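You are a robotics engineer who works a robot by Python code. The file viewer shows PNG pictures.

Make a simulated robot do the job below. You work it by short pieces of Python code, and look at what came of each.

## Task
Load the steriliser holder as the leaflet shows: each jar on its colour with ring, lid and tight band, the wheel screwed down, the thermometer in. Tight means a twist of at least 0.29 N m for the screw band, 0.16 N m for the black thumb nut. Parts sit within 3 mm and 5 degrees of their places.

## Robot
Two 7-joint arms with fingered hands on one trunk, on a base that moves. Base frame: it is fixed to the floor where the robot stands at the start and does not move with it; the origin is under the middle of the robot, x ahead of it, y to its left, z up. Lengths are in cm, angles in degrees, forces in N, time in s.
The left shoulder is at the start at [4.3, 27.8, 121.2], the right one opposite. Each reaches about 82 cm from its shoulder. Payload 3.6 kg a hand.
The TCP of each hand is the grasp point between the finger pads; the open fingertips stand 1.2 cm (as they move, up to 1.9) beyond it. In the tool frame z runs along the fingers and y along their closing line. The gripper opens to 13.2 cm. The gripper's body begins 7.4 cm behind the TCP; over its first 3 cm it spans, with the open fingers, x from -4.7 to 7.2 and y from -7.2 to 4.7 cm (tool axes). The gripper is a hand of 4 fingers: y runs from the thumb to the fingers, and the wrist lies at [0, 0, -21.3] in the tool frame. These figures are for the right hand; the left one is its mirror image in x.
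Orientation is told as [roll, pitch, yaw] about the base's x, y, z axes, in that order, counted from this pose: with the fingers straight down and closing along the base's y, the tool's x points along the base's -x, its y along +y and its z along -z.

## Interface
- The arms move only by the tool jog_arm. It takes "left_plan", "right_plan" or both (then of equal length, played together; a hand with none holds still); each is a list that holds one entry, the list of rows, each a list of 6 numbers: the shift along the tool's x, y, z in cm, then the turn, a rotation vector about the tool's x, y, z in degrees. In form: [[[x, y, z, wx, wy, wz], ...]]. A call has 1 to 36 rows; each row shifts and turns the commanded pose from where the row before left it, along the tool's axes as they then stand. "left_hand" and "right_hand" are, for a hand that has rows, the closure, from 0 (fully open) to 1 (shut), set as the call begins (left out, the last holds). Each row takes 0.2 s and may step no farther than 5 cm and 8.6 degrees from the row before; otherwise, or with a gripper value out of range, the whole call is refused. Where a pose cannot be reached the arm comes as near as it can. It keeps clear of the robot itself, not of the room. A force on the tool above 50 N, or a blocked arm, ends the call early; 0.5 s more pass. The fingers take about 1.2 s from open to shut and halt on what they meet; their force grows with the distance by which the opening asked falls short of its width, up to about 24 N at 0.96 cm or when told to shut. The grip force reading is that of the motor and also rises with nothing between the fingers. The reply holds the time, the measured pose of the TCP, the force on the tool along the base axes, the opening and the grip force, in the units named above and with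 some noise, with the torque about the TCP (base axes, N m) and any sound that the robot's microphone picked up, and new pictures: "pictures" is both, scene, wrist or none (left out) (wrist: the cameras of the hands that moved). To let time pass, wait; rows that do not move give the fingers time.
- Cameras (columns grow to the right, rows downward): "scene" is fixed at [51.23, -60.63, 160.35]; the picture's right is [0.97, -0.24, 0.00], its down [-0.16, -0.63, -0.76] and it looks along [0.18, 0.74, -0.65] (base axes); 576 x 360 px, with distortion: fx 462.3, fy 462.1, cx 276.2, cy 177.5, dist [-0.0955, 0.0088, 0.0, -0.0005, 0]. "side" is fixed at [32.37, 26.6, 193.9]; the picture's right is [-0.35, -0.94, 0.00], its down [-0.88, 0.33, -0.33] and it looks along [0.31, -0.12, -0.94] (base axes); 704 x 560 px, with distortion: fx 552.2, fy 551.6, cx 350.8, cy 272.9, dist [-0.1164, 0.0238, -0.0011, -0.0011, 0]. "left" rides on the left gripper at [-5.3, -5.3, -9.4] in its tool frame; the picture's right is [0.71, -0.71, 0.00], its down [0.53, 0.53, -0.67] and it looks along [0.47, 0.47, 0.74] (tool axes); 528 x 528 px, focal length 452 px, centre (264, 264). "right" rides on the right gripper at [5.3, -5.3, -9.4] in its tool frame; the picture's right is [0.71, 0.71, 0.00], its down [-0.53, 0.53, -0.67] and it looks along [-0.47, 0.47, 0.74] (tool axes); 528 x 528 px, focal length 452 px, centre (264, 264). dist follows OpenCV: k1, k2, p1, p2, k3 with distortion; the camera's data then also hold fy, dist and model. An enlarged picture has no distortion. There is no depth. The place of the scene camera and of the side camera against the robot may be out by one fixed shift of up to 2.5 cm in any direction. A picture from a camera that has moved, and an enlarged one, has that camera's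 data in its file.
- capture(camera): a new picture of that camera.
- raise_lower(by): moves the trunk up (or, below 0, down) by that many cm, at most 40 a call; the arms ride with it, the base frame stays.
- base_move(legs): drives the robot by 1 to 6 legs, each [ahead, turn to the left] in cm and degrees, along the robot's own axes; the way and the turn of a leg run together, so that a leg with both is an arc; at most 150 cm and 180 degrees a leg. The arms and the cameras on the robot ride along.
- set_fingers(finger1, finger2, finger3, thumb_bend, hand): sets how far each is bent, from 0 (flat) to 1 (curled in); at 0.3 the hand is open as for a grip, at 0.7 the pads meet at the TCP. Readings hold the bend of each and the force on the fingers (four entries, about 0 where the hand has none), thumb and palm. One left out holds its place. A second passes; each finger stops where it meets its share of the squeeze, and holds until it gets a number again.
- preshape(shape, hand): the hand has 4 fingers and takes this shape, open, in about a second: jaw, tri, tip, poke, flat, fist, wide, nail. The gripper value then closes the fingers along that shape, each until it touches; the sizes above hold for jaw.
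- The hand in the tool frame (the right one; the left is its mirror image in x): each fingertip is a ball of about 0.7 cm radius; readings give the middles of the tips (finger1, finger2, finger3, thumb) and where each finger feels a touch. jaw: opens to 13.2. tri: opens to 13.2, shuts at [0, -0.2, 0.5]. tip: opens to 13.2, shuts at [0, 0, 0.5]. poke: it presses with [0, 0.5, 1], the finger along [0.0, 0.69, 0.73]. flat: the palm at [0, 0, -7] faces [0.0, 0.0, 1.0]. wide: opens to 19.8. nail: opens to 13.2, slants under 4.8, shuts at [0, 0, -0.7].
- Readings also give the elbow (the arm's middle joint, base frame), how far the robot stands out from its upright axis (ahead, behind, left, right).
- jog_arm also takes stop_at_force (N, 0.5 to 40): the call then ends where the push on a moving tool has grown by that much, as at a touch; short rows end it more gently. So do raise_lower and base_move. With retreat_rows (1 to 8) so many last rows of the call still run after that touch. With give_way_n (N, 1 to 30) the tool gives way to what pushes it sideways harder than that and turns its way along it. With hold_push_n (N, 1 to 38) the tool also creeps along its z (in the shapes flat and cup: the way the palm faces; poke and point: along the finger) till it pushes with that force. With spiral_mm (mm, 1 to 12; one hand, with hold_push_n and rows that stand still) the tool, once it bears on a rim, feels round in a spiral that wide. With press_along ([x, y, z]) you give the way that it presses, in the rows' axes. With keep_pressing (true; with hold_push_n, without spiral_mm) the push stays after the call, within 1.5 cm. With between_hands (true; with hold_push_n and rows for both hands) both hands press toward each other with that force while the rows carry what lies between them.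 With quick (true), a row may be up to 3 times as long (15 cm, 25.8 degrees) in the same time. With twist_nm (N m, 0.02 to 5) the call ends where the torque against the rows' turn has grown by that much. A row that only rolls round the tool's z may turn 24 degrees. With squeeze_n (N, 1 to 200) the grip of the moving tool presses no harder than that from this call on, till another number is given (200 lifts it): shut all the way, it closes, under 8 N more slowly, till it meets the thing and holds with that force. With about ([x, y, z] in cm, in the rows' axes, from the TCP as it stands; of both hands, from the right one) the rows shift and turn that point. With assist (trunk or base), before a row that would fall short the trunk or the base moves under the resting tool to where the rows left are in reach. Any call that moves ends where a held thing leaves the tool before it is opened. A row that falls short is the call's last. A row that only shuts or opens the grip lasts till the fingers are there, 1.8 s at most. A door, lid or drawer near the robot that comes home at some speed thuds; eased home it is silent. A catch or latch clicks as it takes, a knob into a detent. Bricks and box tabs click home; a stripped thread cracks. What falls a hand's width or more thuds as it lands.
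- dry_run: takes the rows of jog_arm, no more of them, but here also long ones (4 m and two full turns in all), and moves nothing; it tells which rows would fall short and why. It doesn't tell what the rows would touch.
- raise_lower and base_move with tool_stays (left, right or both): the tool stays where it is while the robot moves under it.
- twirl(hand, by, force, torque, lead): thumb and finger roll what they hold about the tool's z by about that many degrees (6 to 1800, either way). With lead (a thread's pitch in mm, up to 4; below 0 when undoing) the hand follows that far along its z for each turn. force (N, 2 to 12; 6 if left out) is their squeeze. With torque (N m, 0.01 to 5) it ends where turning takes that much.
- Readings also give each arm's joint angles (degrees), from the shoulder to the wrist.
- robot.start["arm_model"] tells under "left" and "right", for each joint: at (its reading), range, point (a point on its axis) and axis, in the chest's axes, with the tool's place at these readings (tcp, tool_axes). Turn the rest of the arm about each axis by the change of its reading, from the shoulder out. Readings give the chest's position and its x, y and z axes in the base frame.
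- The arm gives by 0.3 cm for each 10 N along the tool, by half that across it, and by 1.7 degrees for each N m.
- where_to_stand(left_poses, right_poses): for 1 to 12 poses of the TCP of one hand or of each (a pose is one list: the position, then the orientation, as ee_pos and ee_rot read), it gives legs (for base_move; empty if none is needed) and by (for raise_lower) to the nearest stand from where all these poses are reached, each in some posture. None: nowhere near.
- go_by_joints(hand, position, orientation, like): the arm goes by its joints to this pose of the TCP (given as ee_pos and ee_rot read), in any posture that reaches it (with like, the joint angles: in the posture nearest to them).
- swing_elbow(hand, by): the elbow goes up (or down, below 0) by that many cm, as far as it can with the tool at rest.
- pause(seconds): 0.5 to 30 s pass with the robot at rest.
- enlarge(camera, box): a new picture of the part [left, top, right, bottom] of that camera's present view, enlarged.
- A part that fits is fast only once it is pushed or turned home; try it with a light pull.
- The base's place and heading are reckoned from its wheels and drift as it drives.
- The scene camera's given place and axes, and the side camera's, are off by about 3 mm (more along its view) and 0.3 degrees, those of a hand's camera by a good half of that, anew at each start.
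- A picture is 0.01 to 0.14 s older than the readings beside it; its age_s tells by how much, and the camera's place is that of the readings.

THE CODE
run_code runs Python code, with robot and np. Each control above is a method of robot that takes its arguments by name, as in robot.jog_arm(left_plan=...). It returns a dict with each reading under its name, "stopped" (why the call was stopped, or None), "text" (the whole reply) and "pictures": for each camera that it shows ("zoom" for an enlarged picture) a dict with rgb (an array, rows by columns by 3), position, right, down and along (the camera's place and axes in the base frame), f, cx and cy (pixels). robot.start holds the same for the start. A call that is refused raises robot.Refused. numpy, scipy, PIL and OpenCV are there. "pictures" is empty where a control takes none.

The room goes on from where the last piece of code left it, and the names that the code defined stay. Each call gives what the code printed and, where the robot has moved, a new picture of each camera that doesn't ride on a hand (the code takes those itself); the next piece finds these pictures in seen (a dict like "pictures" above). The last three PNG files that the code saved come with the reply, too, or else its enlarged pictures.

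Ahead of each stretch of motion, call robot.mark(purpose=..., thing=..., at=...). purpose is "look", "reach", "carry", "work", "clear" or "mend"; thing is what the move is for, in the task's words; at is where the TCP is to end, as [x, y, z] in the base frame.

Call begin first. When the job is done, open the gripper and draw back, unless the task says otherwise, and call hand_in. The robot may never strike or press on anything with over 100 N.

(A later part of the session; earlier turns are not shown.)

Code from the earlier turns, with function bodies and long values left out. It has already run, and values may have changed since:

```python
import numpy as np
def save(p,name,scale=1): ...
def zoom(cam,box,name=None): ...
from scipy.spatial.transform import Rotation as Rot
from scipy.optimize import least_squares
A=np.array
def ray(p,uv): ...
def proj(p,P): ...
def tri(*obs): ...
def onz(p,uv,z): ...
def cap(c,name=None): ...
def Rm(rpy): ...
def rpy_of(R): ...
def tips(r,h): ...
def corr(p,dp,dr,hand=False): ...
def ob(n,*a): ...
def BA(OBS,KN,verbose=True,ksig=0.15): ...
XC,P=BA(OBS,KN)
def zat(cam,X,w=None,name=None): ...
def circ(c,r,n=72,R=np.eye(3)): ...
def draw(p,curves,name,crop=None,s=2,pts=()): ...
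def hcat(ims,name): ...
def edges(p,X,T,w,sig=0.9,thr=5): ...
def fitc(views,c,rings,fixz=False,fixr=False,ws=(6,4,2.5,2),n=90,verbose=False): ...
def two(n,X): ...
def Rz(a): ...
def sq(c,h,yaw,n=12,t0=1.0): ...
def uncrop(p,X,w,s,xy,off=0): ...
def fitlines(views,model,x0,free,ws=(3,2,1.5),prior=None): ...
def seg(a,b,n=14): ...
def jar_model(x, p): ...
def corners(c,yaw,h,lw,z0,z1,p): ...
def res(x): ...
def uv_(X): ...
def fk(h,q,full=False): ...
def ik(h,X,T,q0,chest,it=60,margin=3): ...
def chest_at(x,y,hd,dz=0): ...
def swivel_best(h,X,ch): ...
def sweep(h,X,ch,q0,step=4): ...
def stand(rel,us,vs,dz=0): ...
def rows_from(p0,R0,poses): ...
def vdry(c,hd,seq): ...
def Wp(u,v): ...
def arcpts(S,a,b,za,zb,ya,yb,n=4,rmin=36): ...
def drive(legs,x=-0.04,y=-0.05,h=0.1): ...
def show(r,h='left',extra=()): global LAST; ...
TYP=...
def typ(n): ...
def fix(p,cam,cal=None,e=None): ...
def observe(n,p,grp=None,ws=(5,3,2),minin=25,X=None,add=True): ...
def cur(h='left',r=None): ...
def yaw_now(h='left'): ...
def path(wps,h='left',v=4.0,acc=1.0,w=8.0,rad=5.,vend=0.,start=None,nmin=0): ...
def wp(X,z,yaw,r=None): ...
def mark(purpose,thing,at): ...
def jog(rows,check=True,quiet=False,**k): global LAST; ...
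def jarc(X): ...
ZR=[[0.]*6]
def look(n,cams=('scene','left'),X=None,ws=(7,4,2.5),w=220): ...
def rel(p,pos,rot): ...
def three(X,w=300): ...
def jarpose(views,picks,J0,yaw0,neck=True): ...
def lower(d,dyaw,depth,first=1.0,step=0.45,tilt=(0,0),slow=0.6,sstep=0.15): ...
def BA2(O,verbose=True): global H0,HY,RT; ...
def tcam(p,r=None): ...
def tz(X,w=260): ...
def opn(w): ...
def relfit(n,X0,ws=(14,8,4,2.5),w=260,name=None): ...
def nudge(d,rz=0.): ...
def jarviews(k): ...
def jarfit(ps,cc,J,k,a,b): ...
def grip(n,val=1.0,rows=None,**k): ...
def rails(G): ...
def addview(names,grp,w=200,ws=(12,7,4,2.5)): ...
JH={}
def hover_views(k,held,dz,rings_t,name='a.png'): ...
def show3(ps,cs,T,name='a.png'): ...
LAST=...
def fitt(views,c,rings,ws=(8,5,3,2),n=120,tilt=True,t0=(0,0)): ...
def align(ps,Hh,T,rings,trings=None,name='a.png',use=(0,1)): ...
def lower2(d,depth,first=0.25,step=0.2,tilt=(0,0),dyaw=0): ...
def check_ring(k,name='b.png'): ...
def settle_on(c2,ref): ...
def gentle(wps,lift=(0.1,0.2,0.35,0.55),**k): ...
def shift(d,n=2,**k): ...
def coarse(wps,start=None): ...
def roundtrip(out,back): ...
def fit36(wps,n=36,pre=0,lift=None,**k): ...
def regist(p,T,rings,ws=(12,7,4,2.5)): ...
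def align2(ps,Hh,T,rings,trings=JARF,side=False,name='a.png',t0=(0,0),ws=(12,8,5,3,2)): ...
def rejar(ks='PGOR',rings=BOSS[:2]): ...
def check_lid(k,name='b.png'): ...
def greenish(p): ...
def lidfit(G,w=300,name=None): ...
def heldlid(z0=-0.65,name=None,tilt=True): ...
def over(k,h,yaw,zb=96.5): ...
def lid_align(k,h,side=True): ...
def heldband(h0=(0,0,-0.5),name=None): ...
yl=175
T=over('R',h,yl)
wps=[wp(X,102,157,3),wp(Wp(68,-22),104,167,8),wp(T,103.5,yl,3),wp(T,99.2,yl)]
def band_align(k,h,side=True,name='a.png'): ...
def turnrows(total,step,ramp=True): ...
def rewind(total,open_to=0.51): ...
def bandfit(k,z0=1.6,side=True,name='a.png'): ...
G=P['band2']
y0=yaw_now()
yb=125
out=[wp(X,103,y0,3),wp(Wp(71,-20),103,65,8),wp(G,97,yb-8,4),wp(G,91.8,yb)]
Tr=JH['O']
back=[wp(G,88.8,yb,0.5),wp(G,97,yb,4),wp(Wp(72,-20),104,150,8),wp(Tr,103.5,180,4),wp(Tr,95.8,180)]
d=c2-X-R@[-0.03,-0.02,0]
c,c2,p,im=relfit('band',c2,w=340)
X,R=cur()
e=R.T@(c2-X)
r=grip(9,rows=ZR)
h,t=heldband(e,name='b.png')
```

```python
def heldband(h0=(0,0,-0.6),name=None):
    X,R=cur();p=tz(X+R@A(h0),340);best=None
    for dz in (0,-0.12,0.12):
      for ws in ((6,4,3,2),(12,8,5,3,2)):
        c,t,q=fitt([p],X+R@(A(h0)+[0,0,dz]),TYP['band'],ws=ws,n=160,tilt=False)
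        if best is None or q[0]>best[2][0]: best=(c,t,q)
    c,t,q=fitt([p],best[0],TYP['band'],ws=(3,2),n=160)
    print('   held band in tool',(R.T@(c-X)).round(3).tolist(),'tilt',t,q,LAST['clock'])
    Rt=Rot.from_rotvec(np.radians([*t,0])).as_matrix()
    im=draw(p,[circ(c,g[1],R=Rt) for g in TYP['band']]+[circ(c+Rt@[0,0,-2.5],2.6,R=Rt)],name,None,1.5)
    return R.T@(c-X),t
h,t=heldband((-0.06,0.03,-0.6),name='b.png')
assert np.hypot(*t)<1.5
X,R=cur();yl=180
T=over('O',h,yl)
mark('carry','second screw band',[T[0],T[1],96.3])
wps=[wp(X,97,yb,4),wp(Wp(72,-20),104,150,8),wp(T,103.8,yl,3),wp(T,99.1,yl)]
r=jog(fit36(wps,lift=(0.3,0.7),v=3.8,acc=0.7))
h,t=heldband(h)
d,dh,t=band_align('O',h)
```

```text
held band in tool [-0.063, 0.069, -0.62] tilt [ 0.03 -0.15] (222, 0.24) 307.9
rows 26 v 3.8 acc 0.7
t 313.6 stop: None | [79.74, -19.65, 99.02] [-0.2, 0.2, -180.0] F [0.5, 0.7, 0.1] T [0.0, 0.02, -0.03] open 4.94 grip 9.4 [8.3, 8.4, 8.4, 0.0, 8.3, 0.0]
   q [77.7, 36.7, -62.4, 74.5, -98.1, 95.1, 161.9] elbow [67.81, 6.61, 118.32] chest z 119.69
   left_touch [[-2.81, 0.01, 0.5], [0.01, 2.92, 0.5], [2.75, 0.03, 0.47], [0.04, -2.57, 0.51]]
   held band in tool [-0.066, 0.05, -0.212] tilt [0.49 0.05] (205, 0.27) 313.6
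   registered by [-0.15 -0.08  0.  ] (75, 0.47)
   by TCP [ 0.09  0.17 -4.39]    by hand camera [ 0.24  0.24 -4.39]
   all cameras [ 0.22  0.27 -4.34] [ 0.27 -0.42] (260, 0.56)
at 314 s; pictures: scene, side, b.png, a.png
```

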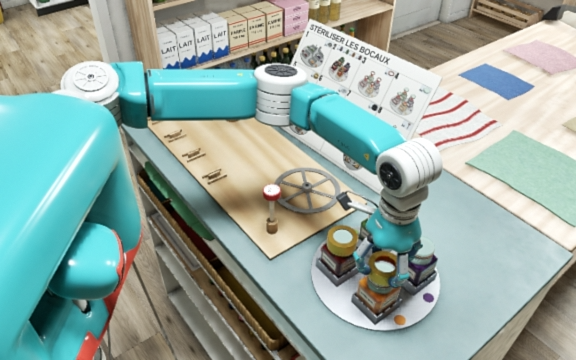

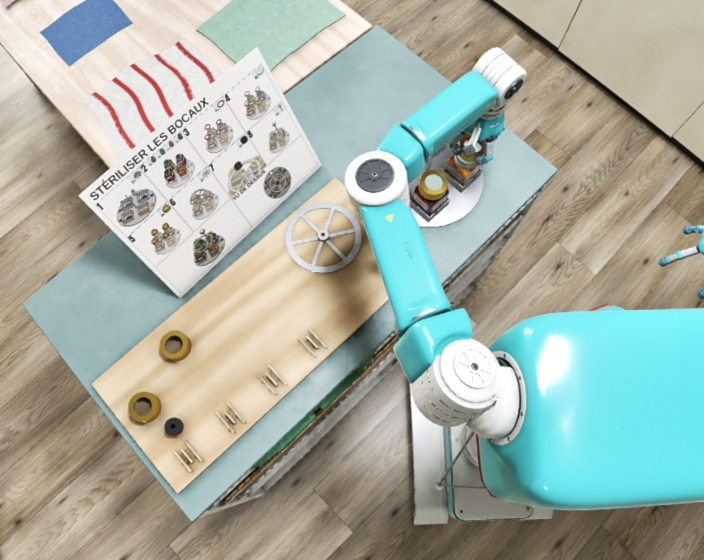

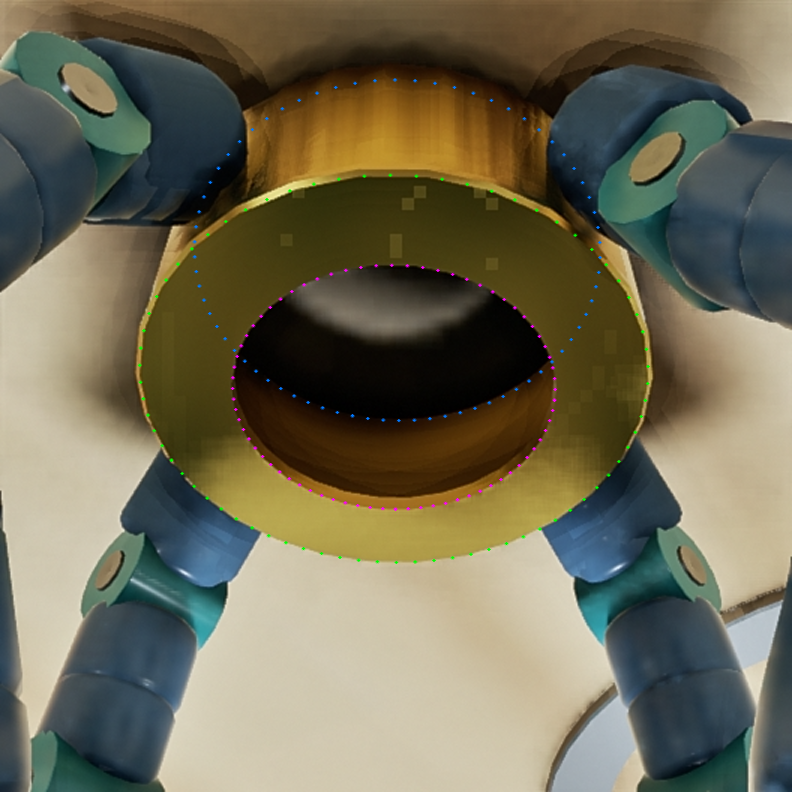

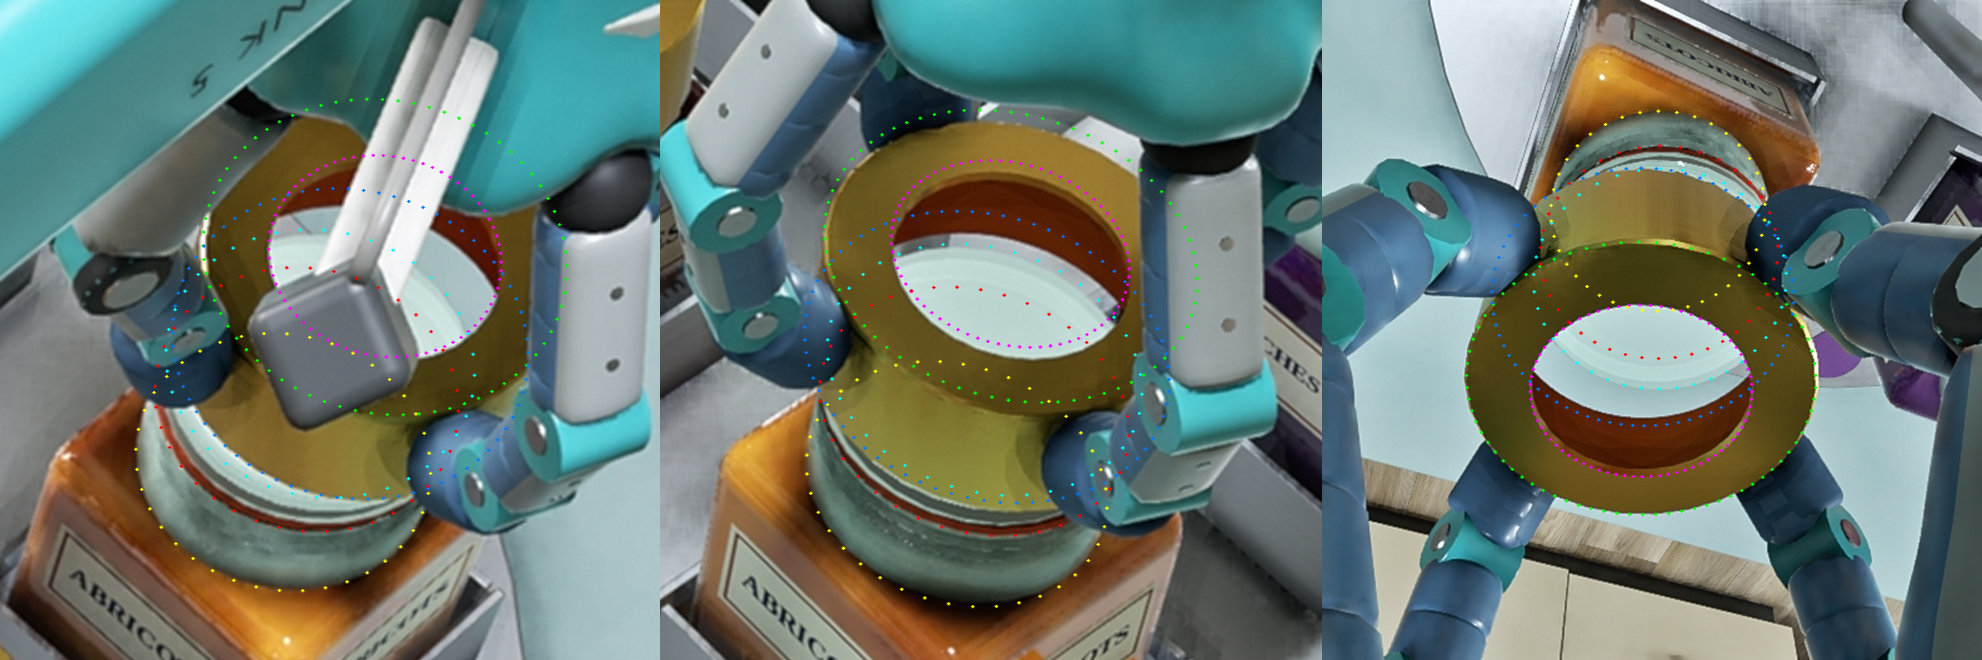

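```python
X,R=cur();T=JH['O'];Hh=X+R@h
ps=[zat('side',T+[0,0,2]),zat('scene',T+[0,0,2]),tz(T+[0,0,2.5],400)]
BF=[(0,1.79),(0,2.8,'far'),(-2.5,2.8,'near')]
best=None
for dz in (0,-0.15,-0.3):
    c,t,q=fitt(ps[:2],Hh+[0,0,dz],BF,ws=(10,6,4,2.5),tilt=False);print(T-c,q)
    if best is None or q[0]>best[1][0]: best=(c,q)
c=best[0]
NK=[(-1.88,2.39,'near'),(0.03,2.42,'near')]
j,_,qj=fitc(ps[:2],T,NK,fixz=True,fixr=True,ws=(6,4,2.5));print('jar',j-T,qj)
hc=dict(ps[2]);hc['position']=ps[2]['position']+(c-Hh)
cs=[circ(c+[0,0,g[0]],g[1]) for g in BF]+[circ(T-[0,0,1.88],2.39,40),circ(T+[0,0,.03],2.42,40),circ(T+[0,0,1.15],2.44,40)]
hcat([draw(ps[0],cs,None,(T+[0,0,2],150),2.2),draw(ps[1],cs,None,(T+[0,0,2],175),1.89),draw(hc,cs,None,None,1.25)],'a.png')
p=tz(T+[0,0,0.5],200);hc2=dict(p);hc2['position']=p['position']+(c-Hh);draw(hc2,cs,'b.png',None,2)
```

```text
[ 0.19  0.35 -4.15] (229, 0.42)
[ 0.19  0.35 -4.15] (229, 0.42)
[ 0.19  0.35 -4.15] (228, 0.42)
jar [ 0.04 -0.01  0.  ] (98, 0.58)
at 314 s; pictures: a.png, b.png
```

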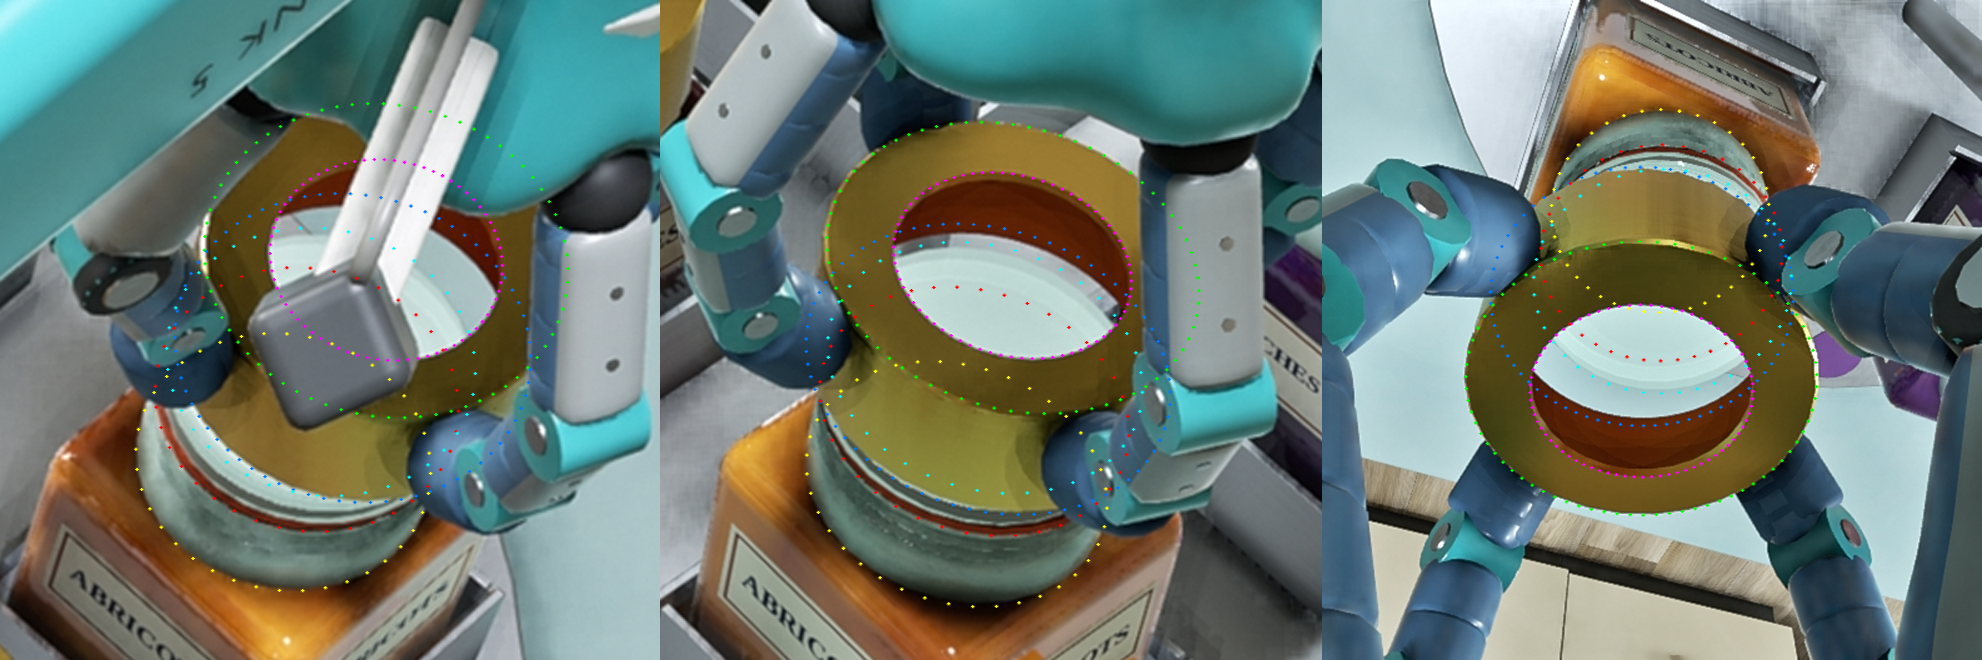

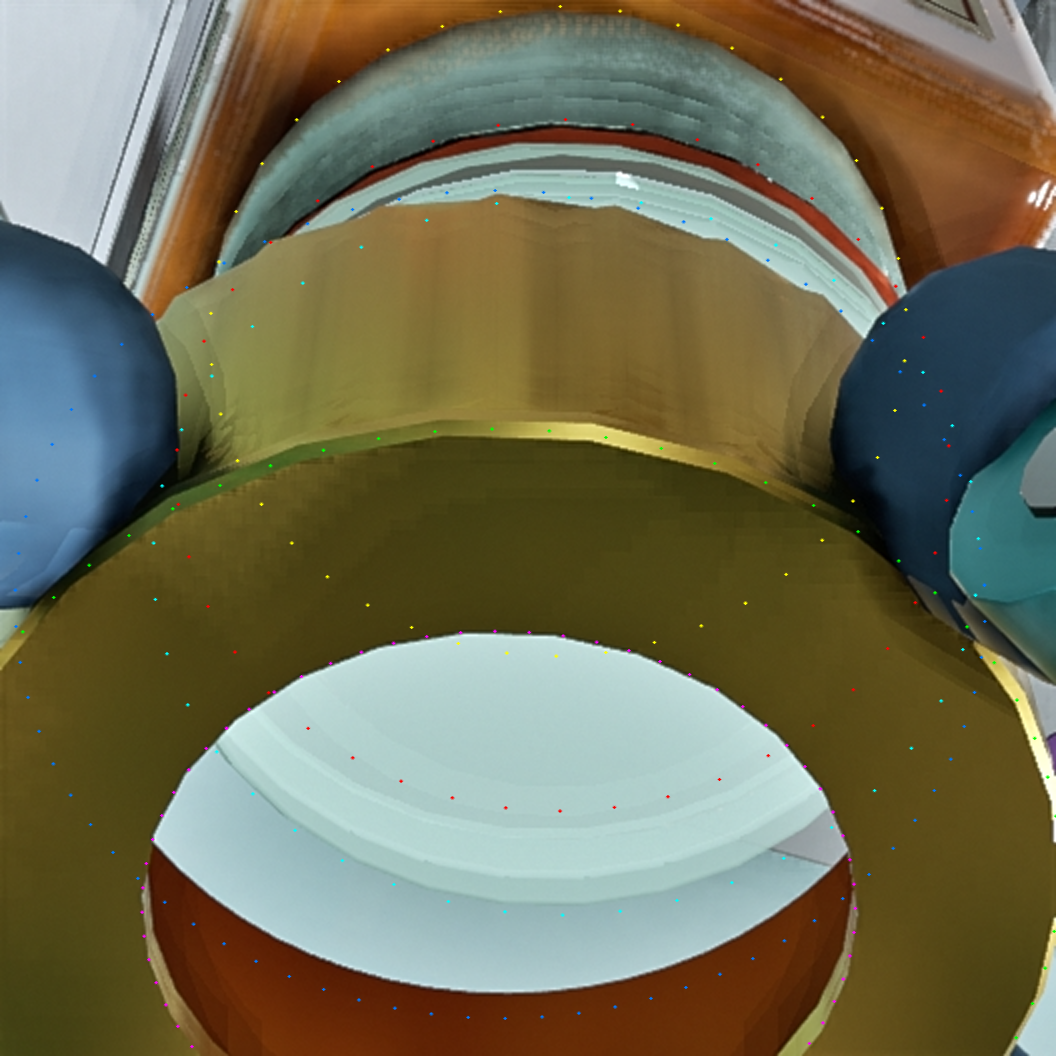

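```python
def band_down(d,gap,extra=0.5):
    X,R=cur();f=min(0.8,max(0.1,gap-0.35))
    poses=[(X+[d[0]*.7,d[1]*.7,-f*0.3],R),(X+[d[0],d[1],-f*0.7],R),(X+[d[0],d[1],-f],R)]
    zend=-d[2]-1.95+extra
    poses+=[(X+[d[0],d[1],-z],R) for z in np.linspace(f,zend,int(np.ceil((zend-f)/0.2))+1)[1:]]
    return jog(rows_from(X,R,poses),stop_at_force=3)
r=band_down(A([0.22,0.33,-4.15]),0.5)
h,t=heldband(h,name='b.png')
bandfit('O',1.95)
```

```text
t 315.6 stop: stopped in row 8 (left hand): the force on the tool changed by as much as was asked; the commanded pose now lies on the row's line, as far along as the tool got | [79.99, -19.25, 98.51] [-0.2, 0.1, -180.0] F [-0.6, -0.1, 1.3] T [-0.02, 0.01, -0.01] open 4.94 grip 9.1 [8.7, 8.7, 8.4, 0.0, 8.3, 0.1]
   q [77.1, 37.1, -62.5, 74.3, -98.3, 94.6, 161.2] elbow [67.8, 7.12, 117.93] chest z 119.69
   left_touch [[-2.74, 0.05, 0.57], [-0.07, 2.83, 0.48], [2.68, 0.02, 0.51], [-0.05, -2.5, 0.52]]
   held band in tool [-0.059, 0.041, -0.224] tilt [0.16 0.33] (211, 0.25) 315.6
   band on O [-0.02  0.09  2.26] [-3.27 -2.57] (107, 0.81)
at 316 s; pictures: scene, side, b.png, a.png
```

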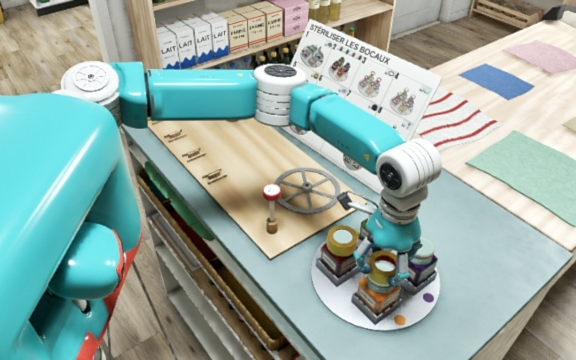

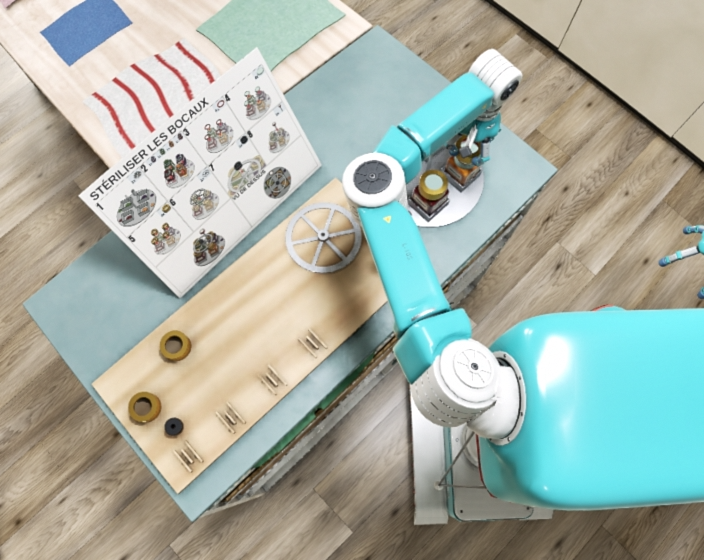

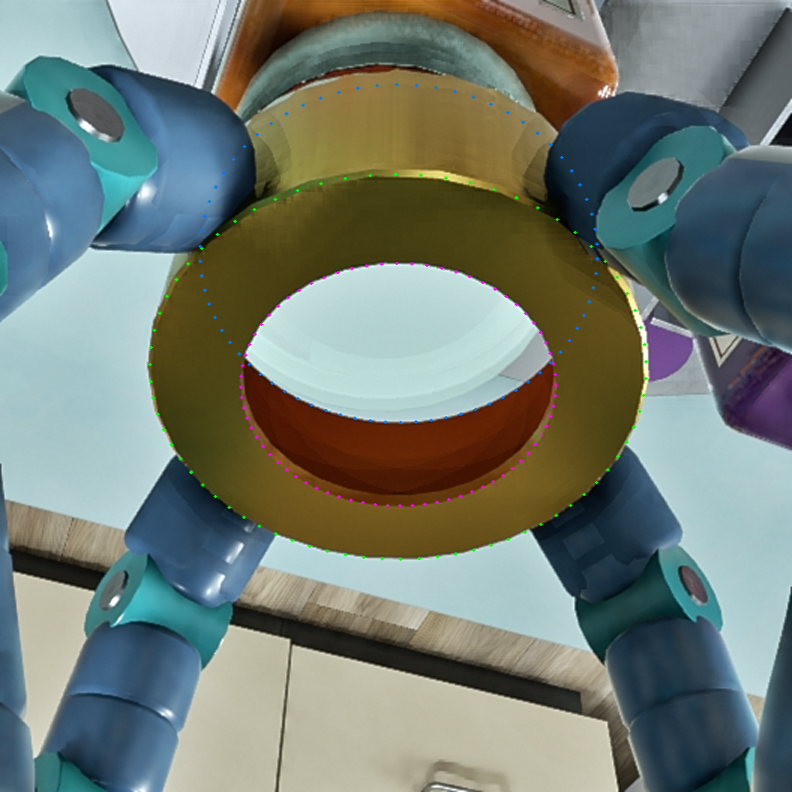

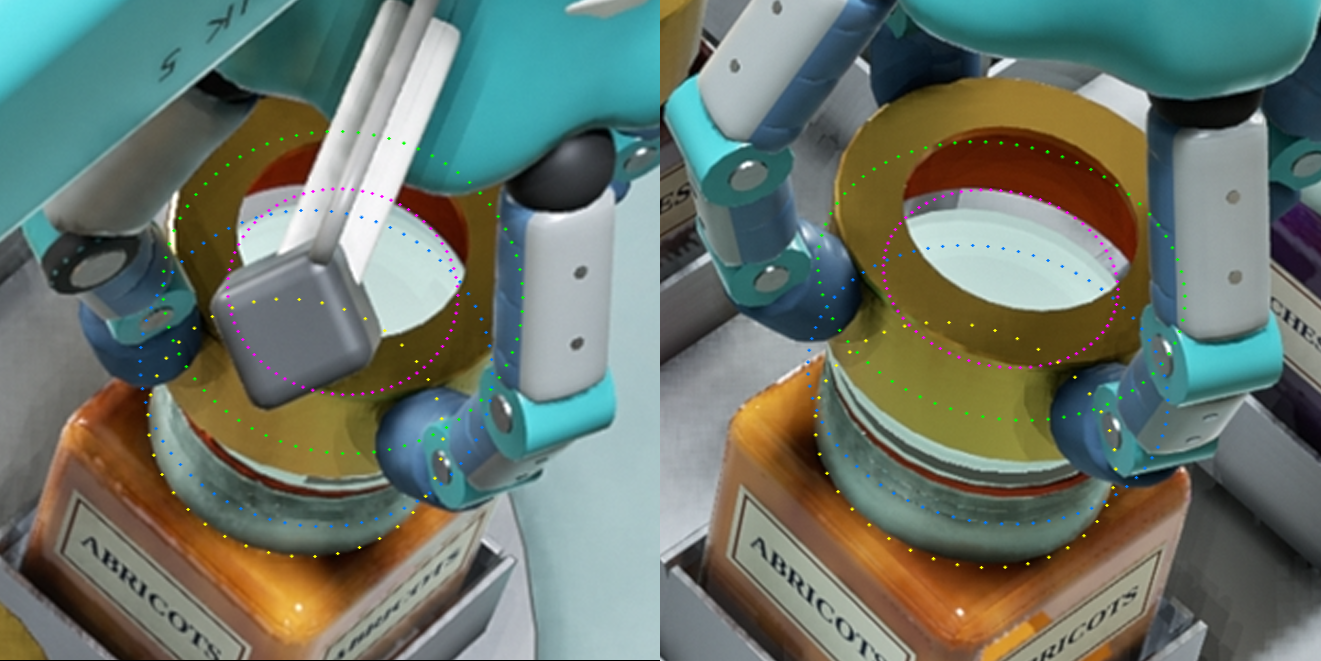

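```python
X,R=cur();T=JH['O'];Hh=X+R@h
ps=[zat('side',T+[0,0,2]),zat('scene',T+[0,0,2]),tz(T+[0,0,2.0],300)]
best=None
for dz in (0,-0.15,-0.3):
    c,t,q=fitt(ps[:2],Hh+[0,0,dz],BF,ws=(10,6,4,2.5),tilt=False);print(T-c,q)
    if best is None or q[0]>best[1][0]: best=(c,q)
c=best[0]
j,_,qj=fitc(ps[:2],T,NK,fixz=True,fixr=True,ws=(6,4,2.5));print('jar',j-T,qj)
hc=dict(ps[2]);hc['position']=ps[2]['position']+(c-Hh)
cs=[circ(c+[0,0,g[0]],g[1]) for g in BF[:1]]+[circ(c-[0,0,2.5],2.6),circ(c-[0,0,2.5],2.8),circ(T-[0,0,1.88],2.39,60),circ(T+[0,0,.03],2.42,60),circ(T+[0,0,1.15],2.44,60)]
hcat([draw(ps[0],cs,None,(T+[0,0,1.5],120),3.5),draw(ps[1],cs,None,(T+[0,0,1.5],140),3)],'a.png')
draw(hc,cs,'b.png',None,2)
```

```text
[-0.12 -0.15 -3.62] (229, 0.46)
[-0.12 -0.15 -3.62] (229, 0.47)
[-0.12 -0.15 -3.62] (226, 0.43)
jar [0.04 0.01 0.  ] (87, 0.8)
at 316 s; pictures: a.png, b.png
```

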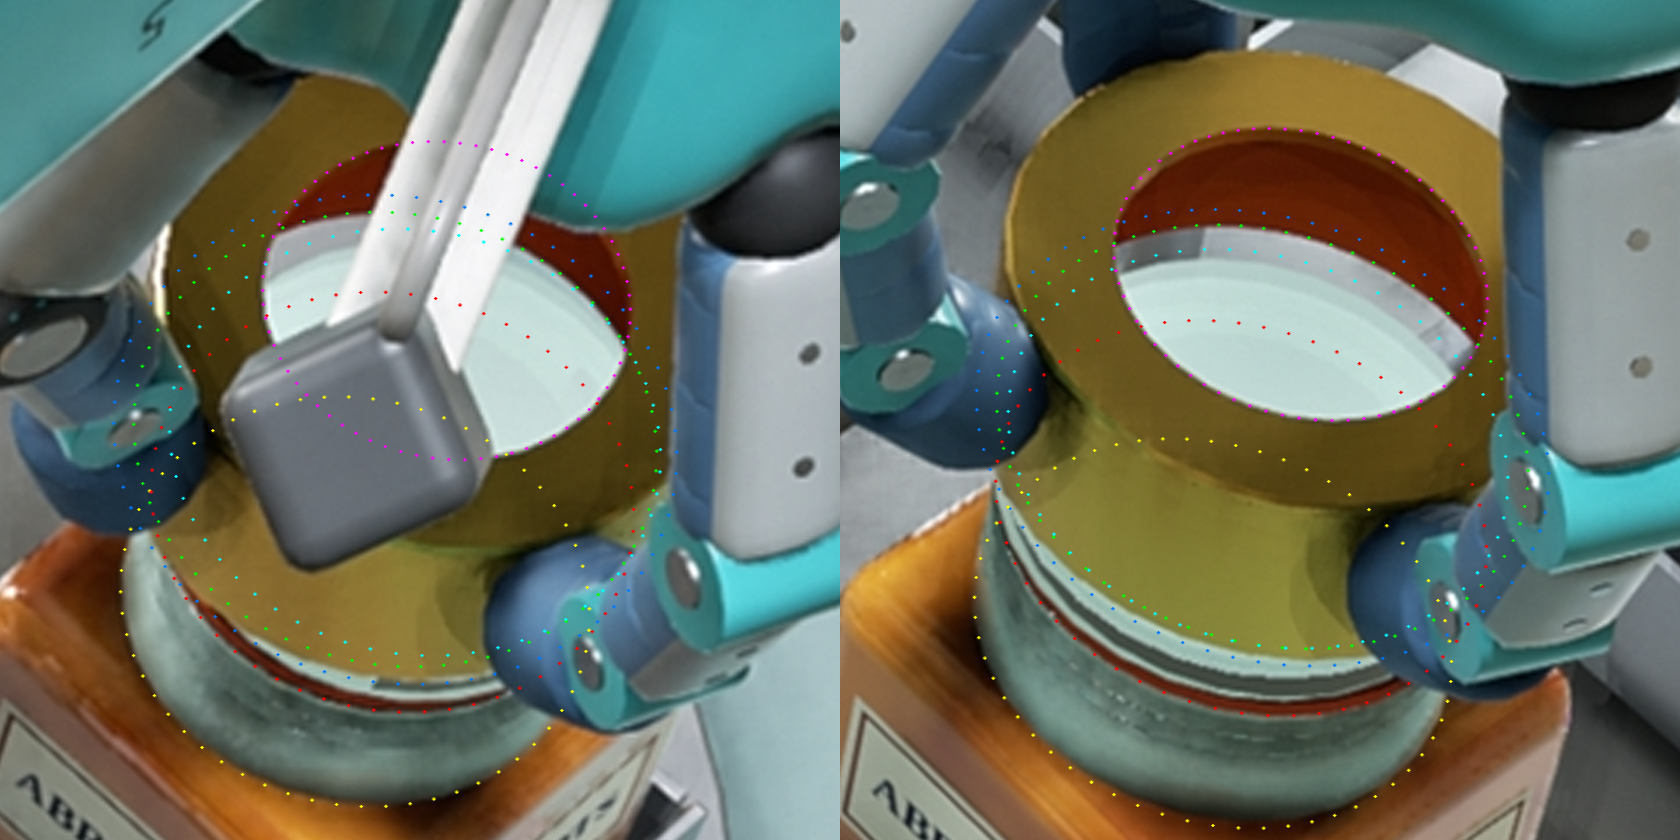

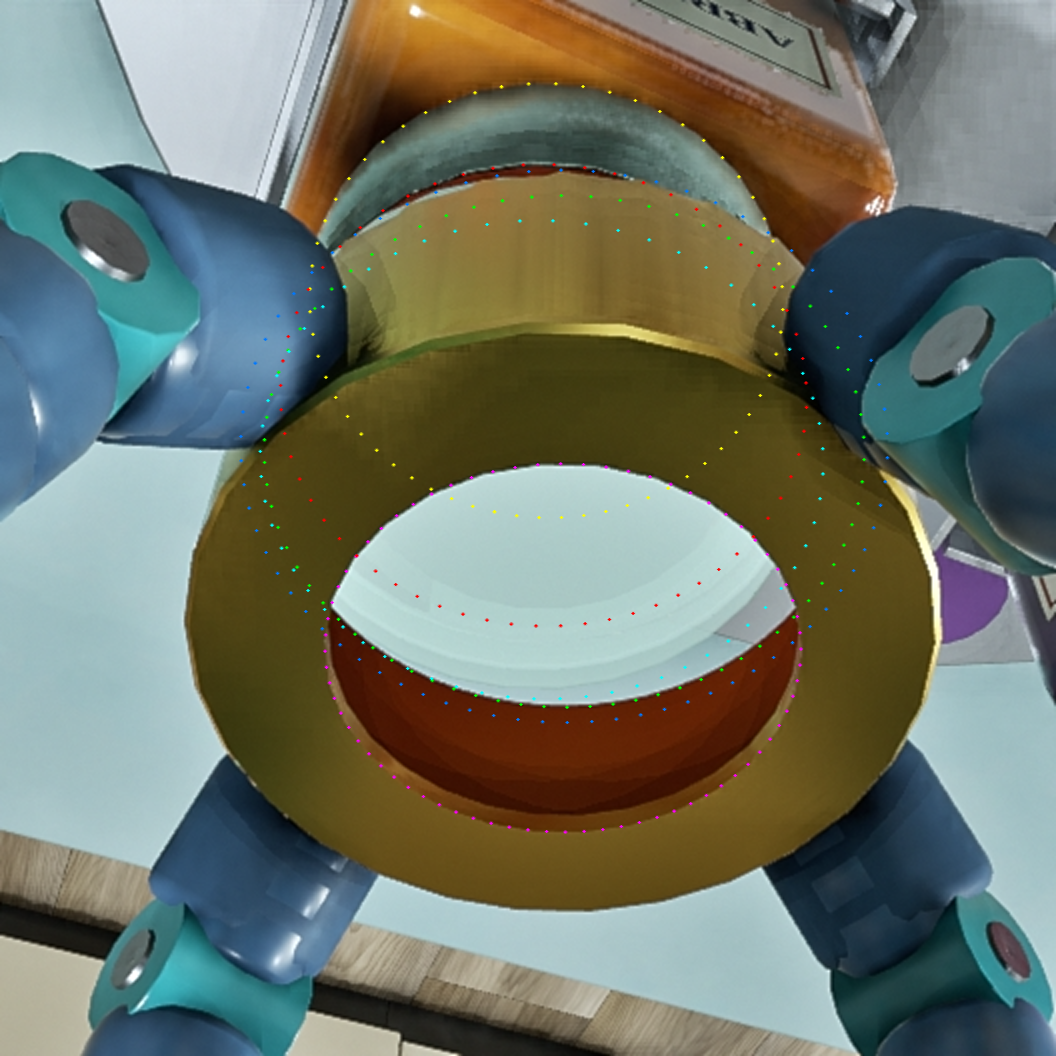

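```python
p3=tz(T+[0,0,1.2],220);h3=dict(p3);h3['position']=p3['position']+(c-Hh)
def lid_far(views,c0,cb,z,r=2.41,ws=(10,6,3)):
    a=np.linspace(0,2*np.pi,360,endpoint=False);U=np.stack([np.cos(a),np.sin(a),0*a],1);U2=U@Rz(0.5).T
    x=A([c0[0],c0[1],z])
    for w in ws:
        D=[]
        for p in views:
            Pp=x+r*U;o=A(p['position']);s=(cb[2]-o[2])/(Pp[:,2]-o[2]);Q=o+(Pp-o)*s[:,None]
            vis=np.linalg.norm((Q-cb)[:,:2],axis=1)<1.6
            e,nn,ok=edges(greenish(p),Pp,x+r*U2,w);ok&=vis
            if ok.any(): D.append((p,U[ok],e[ok],nn[ok]))
        res=lambda y: np.concatenate([((proj(p,A([y[0],y[1],z])+r*u)-e)*nn).sum(1) for p,u,e,nn in D])
        s=least_squares(res,x[:2],loss='cauchy',f_scale=1.);x[:2]=s.x
    return x,[len(d[1]) for d in D],np.median(abs(res(x[:2])))
for z in (1.0,1.1,1.2):
    L,n,m=lid_far([ps[0],ps[1],h3],T+[-0.1,0,0],c,T[2]+z);print(z,L-T,n,m)
L,n,m=lid_far([ps[0],ps[1],h3],T+[-0.1,0,0],c,T[2]+1.08)
cs=[circ(L,2.41),circ(c-[0,0,2.5],2.6)]
hcat([draw(ps[0],cs,None,(T+[0,0,1.5],120),2.75),draw(ps[1],cs,None,(T+[0,0,1.5],140),2.36),draw(h3,cs,None,None,1.25)],'a.png');print(L-c)
```

```text
1.0 [ 0.27 -0.07  1.  ] [54, 41, 81] 0.5502342238447033
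1.1 [-0.05 -0.05  1.1 ] [50, 80, 34] 0.8947767672327906
1.2 [0.2  0.09 1.2 ] [53, 60, 101] 0.7434732611441772
[-0.12 -0.22 -2.54]
at 316 s; pictures: a.png
```

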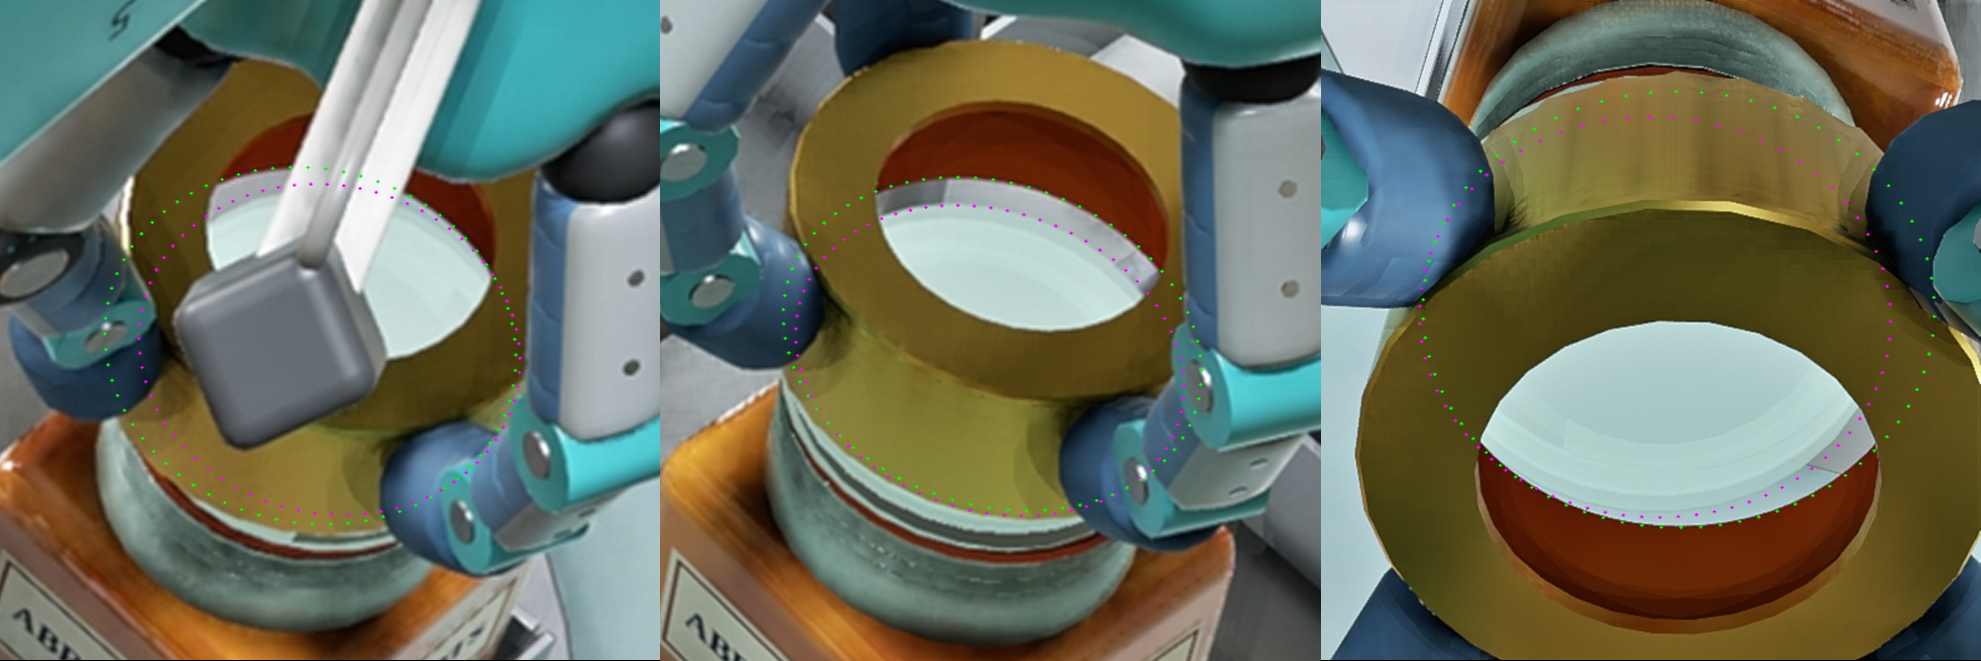

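```python
X,R=cur();d=A([-0.26,-0.17,0])
mark('mend','second screw band',[X[0]+d[0],X[1]+d[1],96.7])
poses=[(X+[0,0,0.18],R),(X+d*0.7+[0,0,0.22],R),(X+d+[0,0,0.15],R)]+[(X+d+[0,0,-z],R) for z in np.arange(0.0,2.21,0.2)]
r=jog(rows_from(X,R,poses),stop_at_force=3)
h,t=heldband(h,name='b.png')
bandfit('O',cur()[0][2]-h[2]-0.2-JH['O'][2])
```

```text
t 318.3 stop: stopped in row 11 (left hand): the force on the tool changed by as much as was asked; the commanded pose now lies on the row's line, as far along as the tool got | [79.58, -19.51, 97.46] [-0.2, 0.3, -180.0] F [0.4, 0.2, 1.0] T [0.06, -0.03, -0.01] open 4.97 grip 9.7 [8.3, 9.4, 8.0, 0.0, 8.7, 0.0]
   q [76.4, 36.7, -63.0, 74.6, -98.9, 93.7, 161.7] elbow [67.9, 6.89, 117.53] chest z 119.69
   left_touch [[-2.81, 0.01, 0.53], [-0.06, 2.93, 0.42], [2.7, -0.08, 0.53], [0.0, -2.67, 0.64]]
   held band in tool [-0.063, 0.041, -0.23] tilt [ 0.28 -0.67] (222, 0.25) 318.3
   band on O [-0.14 -0.05  2.7 ] [ 0.08 -1.03] (264, 0.32)
at 318 s; pictures: scene, side, b.png, a.png
```

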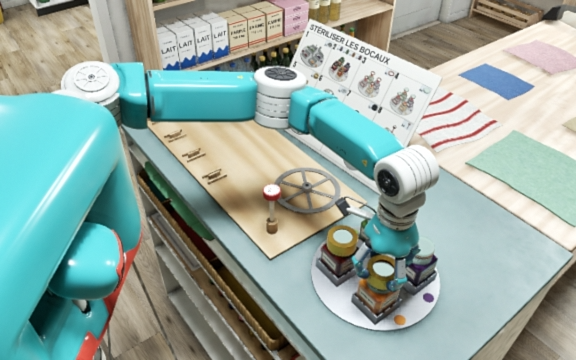

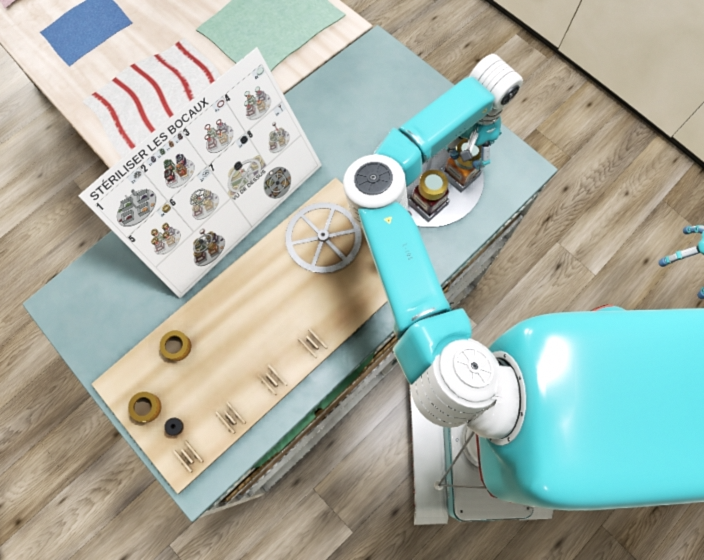

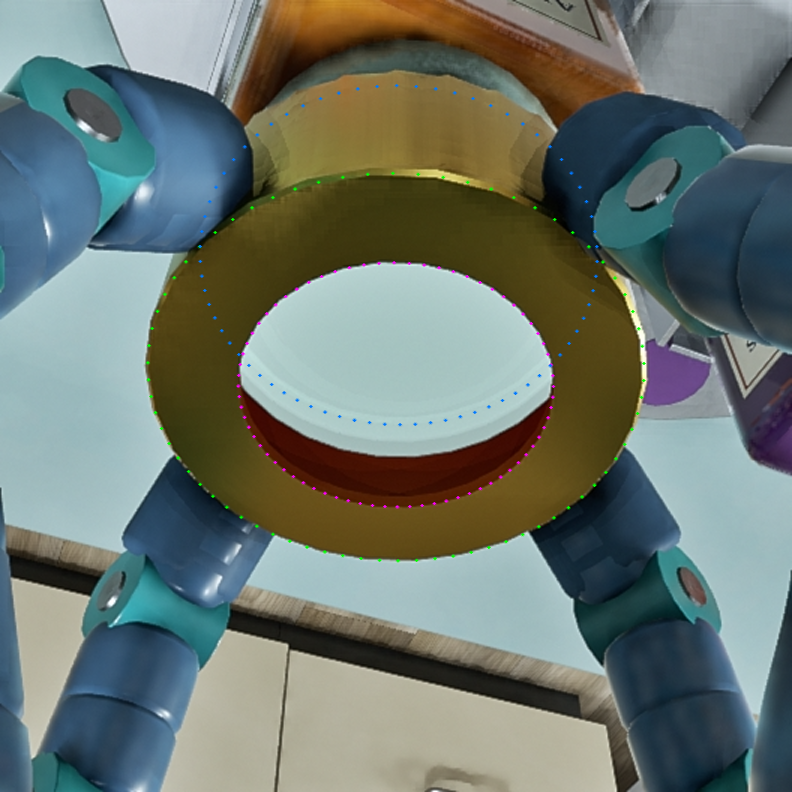

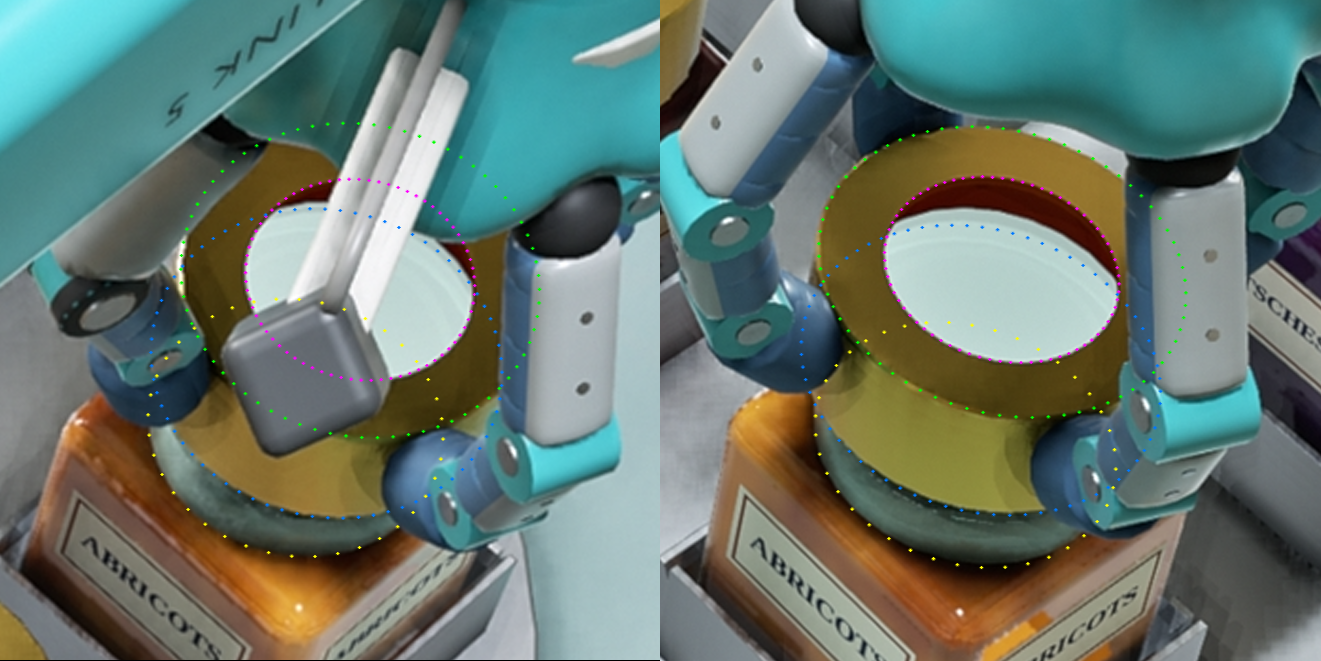

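```python
X,R=cur();d=A([0.16,0.05,0])
mark('carry','second screw band',[X[0]+d[0],X[1]+d[1],96.7])
poses=[(X+d*0.3+[0,0,0.12],R),(X+d+[0,0,0.1],R)]+[(X+d+[0,0,-z],R) for z in np.arange(0.0,1.21,0.17)]
r=jog(rows_from(X,R,poses),stop_at_force=3)
h,t=heldband(h,name='b.png')
bandfit('O',cur()[0][2]-h[2]-0.15-JH['O'][2])
```

```text
t 320.8 stop: stopped in row 10 (left hand): the force on the tool changed by as much as was asked; the commanded pose now lies on the row's line, as far along as the tool got | [79.75, -19.31, 96.63] [-0.2, 0.2, -180.0] F [0.6, 1.4, 1.4] T [0.03, 0.02, 0.02] open 4.96 grip 8.9 [7.9, 9.2, 8.6, 0.0, 8.9, 0.1]
   q [75.7, 36.4, -63.4, 74.1, -99.4, 93.0, 161.2] elbow [67.73, 6.96, 116.88] chest z 119.69
   left_touch [[-2.79, -0.01, 0.47], [-0.07, 2.88, 0.49], [2.77, 0.0, 0.51], [0.0, -2.74, 0.57]]
   held band in tool [-0.051, 0.039, -0.249] tilt [0.18 0.19] (210, 0.25) 320.8
   band on O [0.04 0.07 1.89] [-0.1  -0.33] (225, 0.42)
at 321 s; pictures: scene, side, b.png, a.png
```

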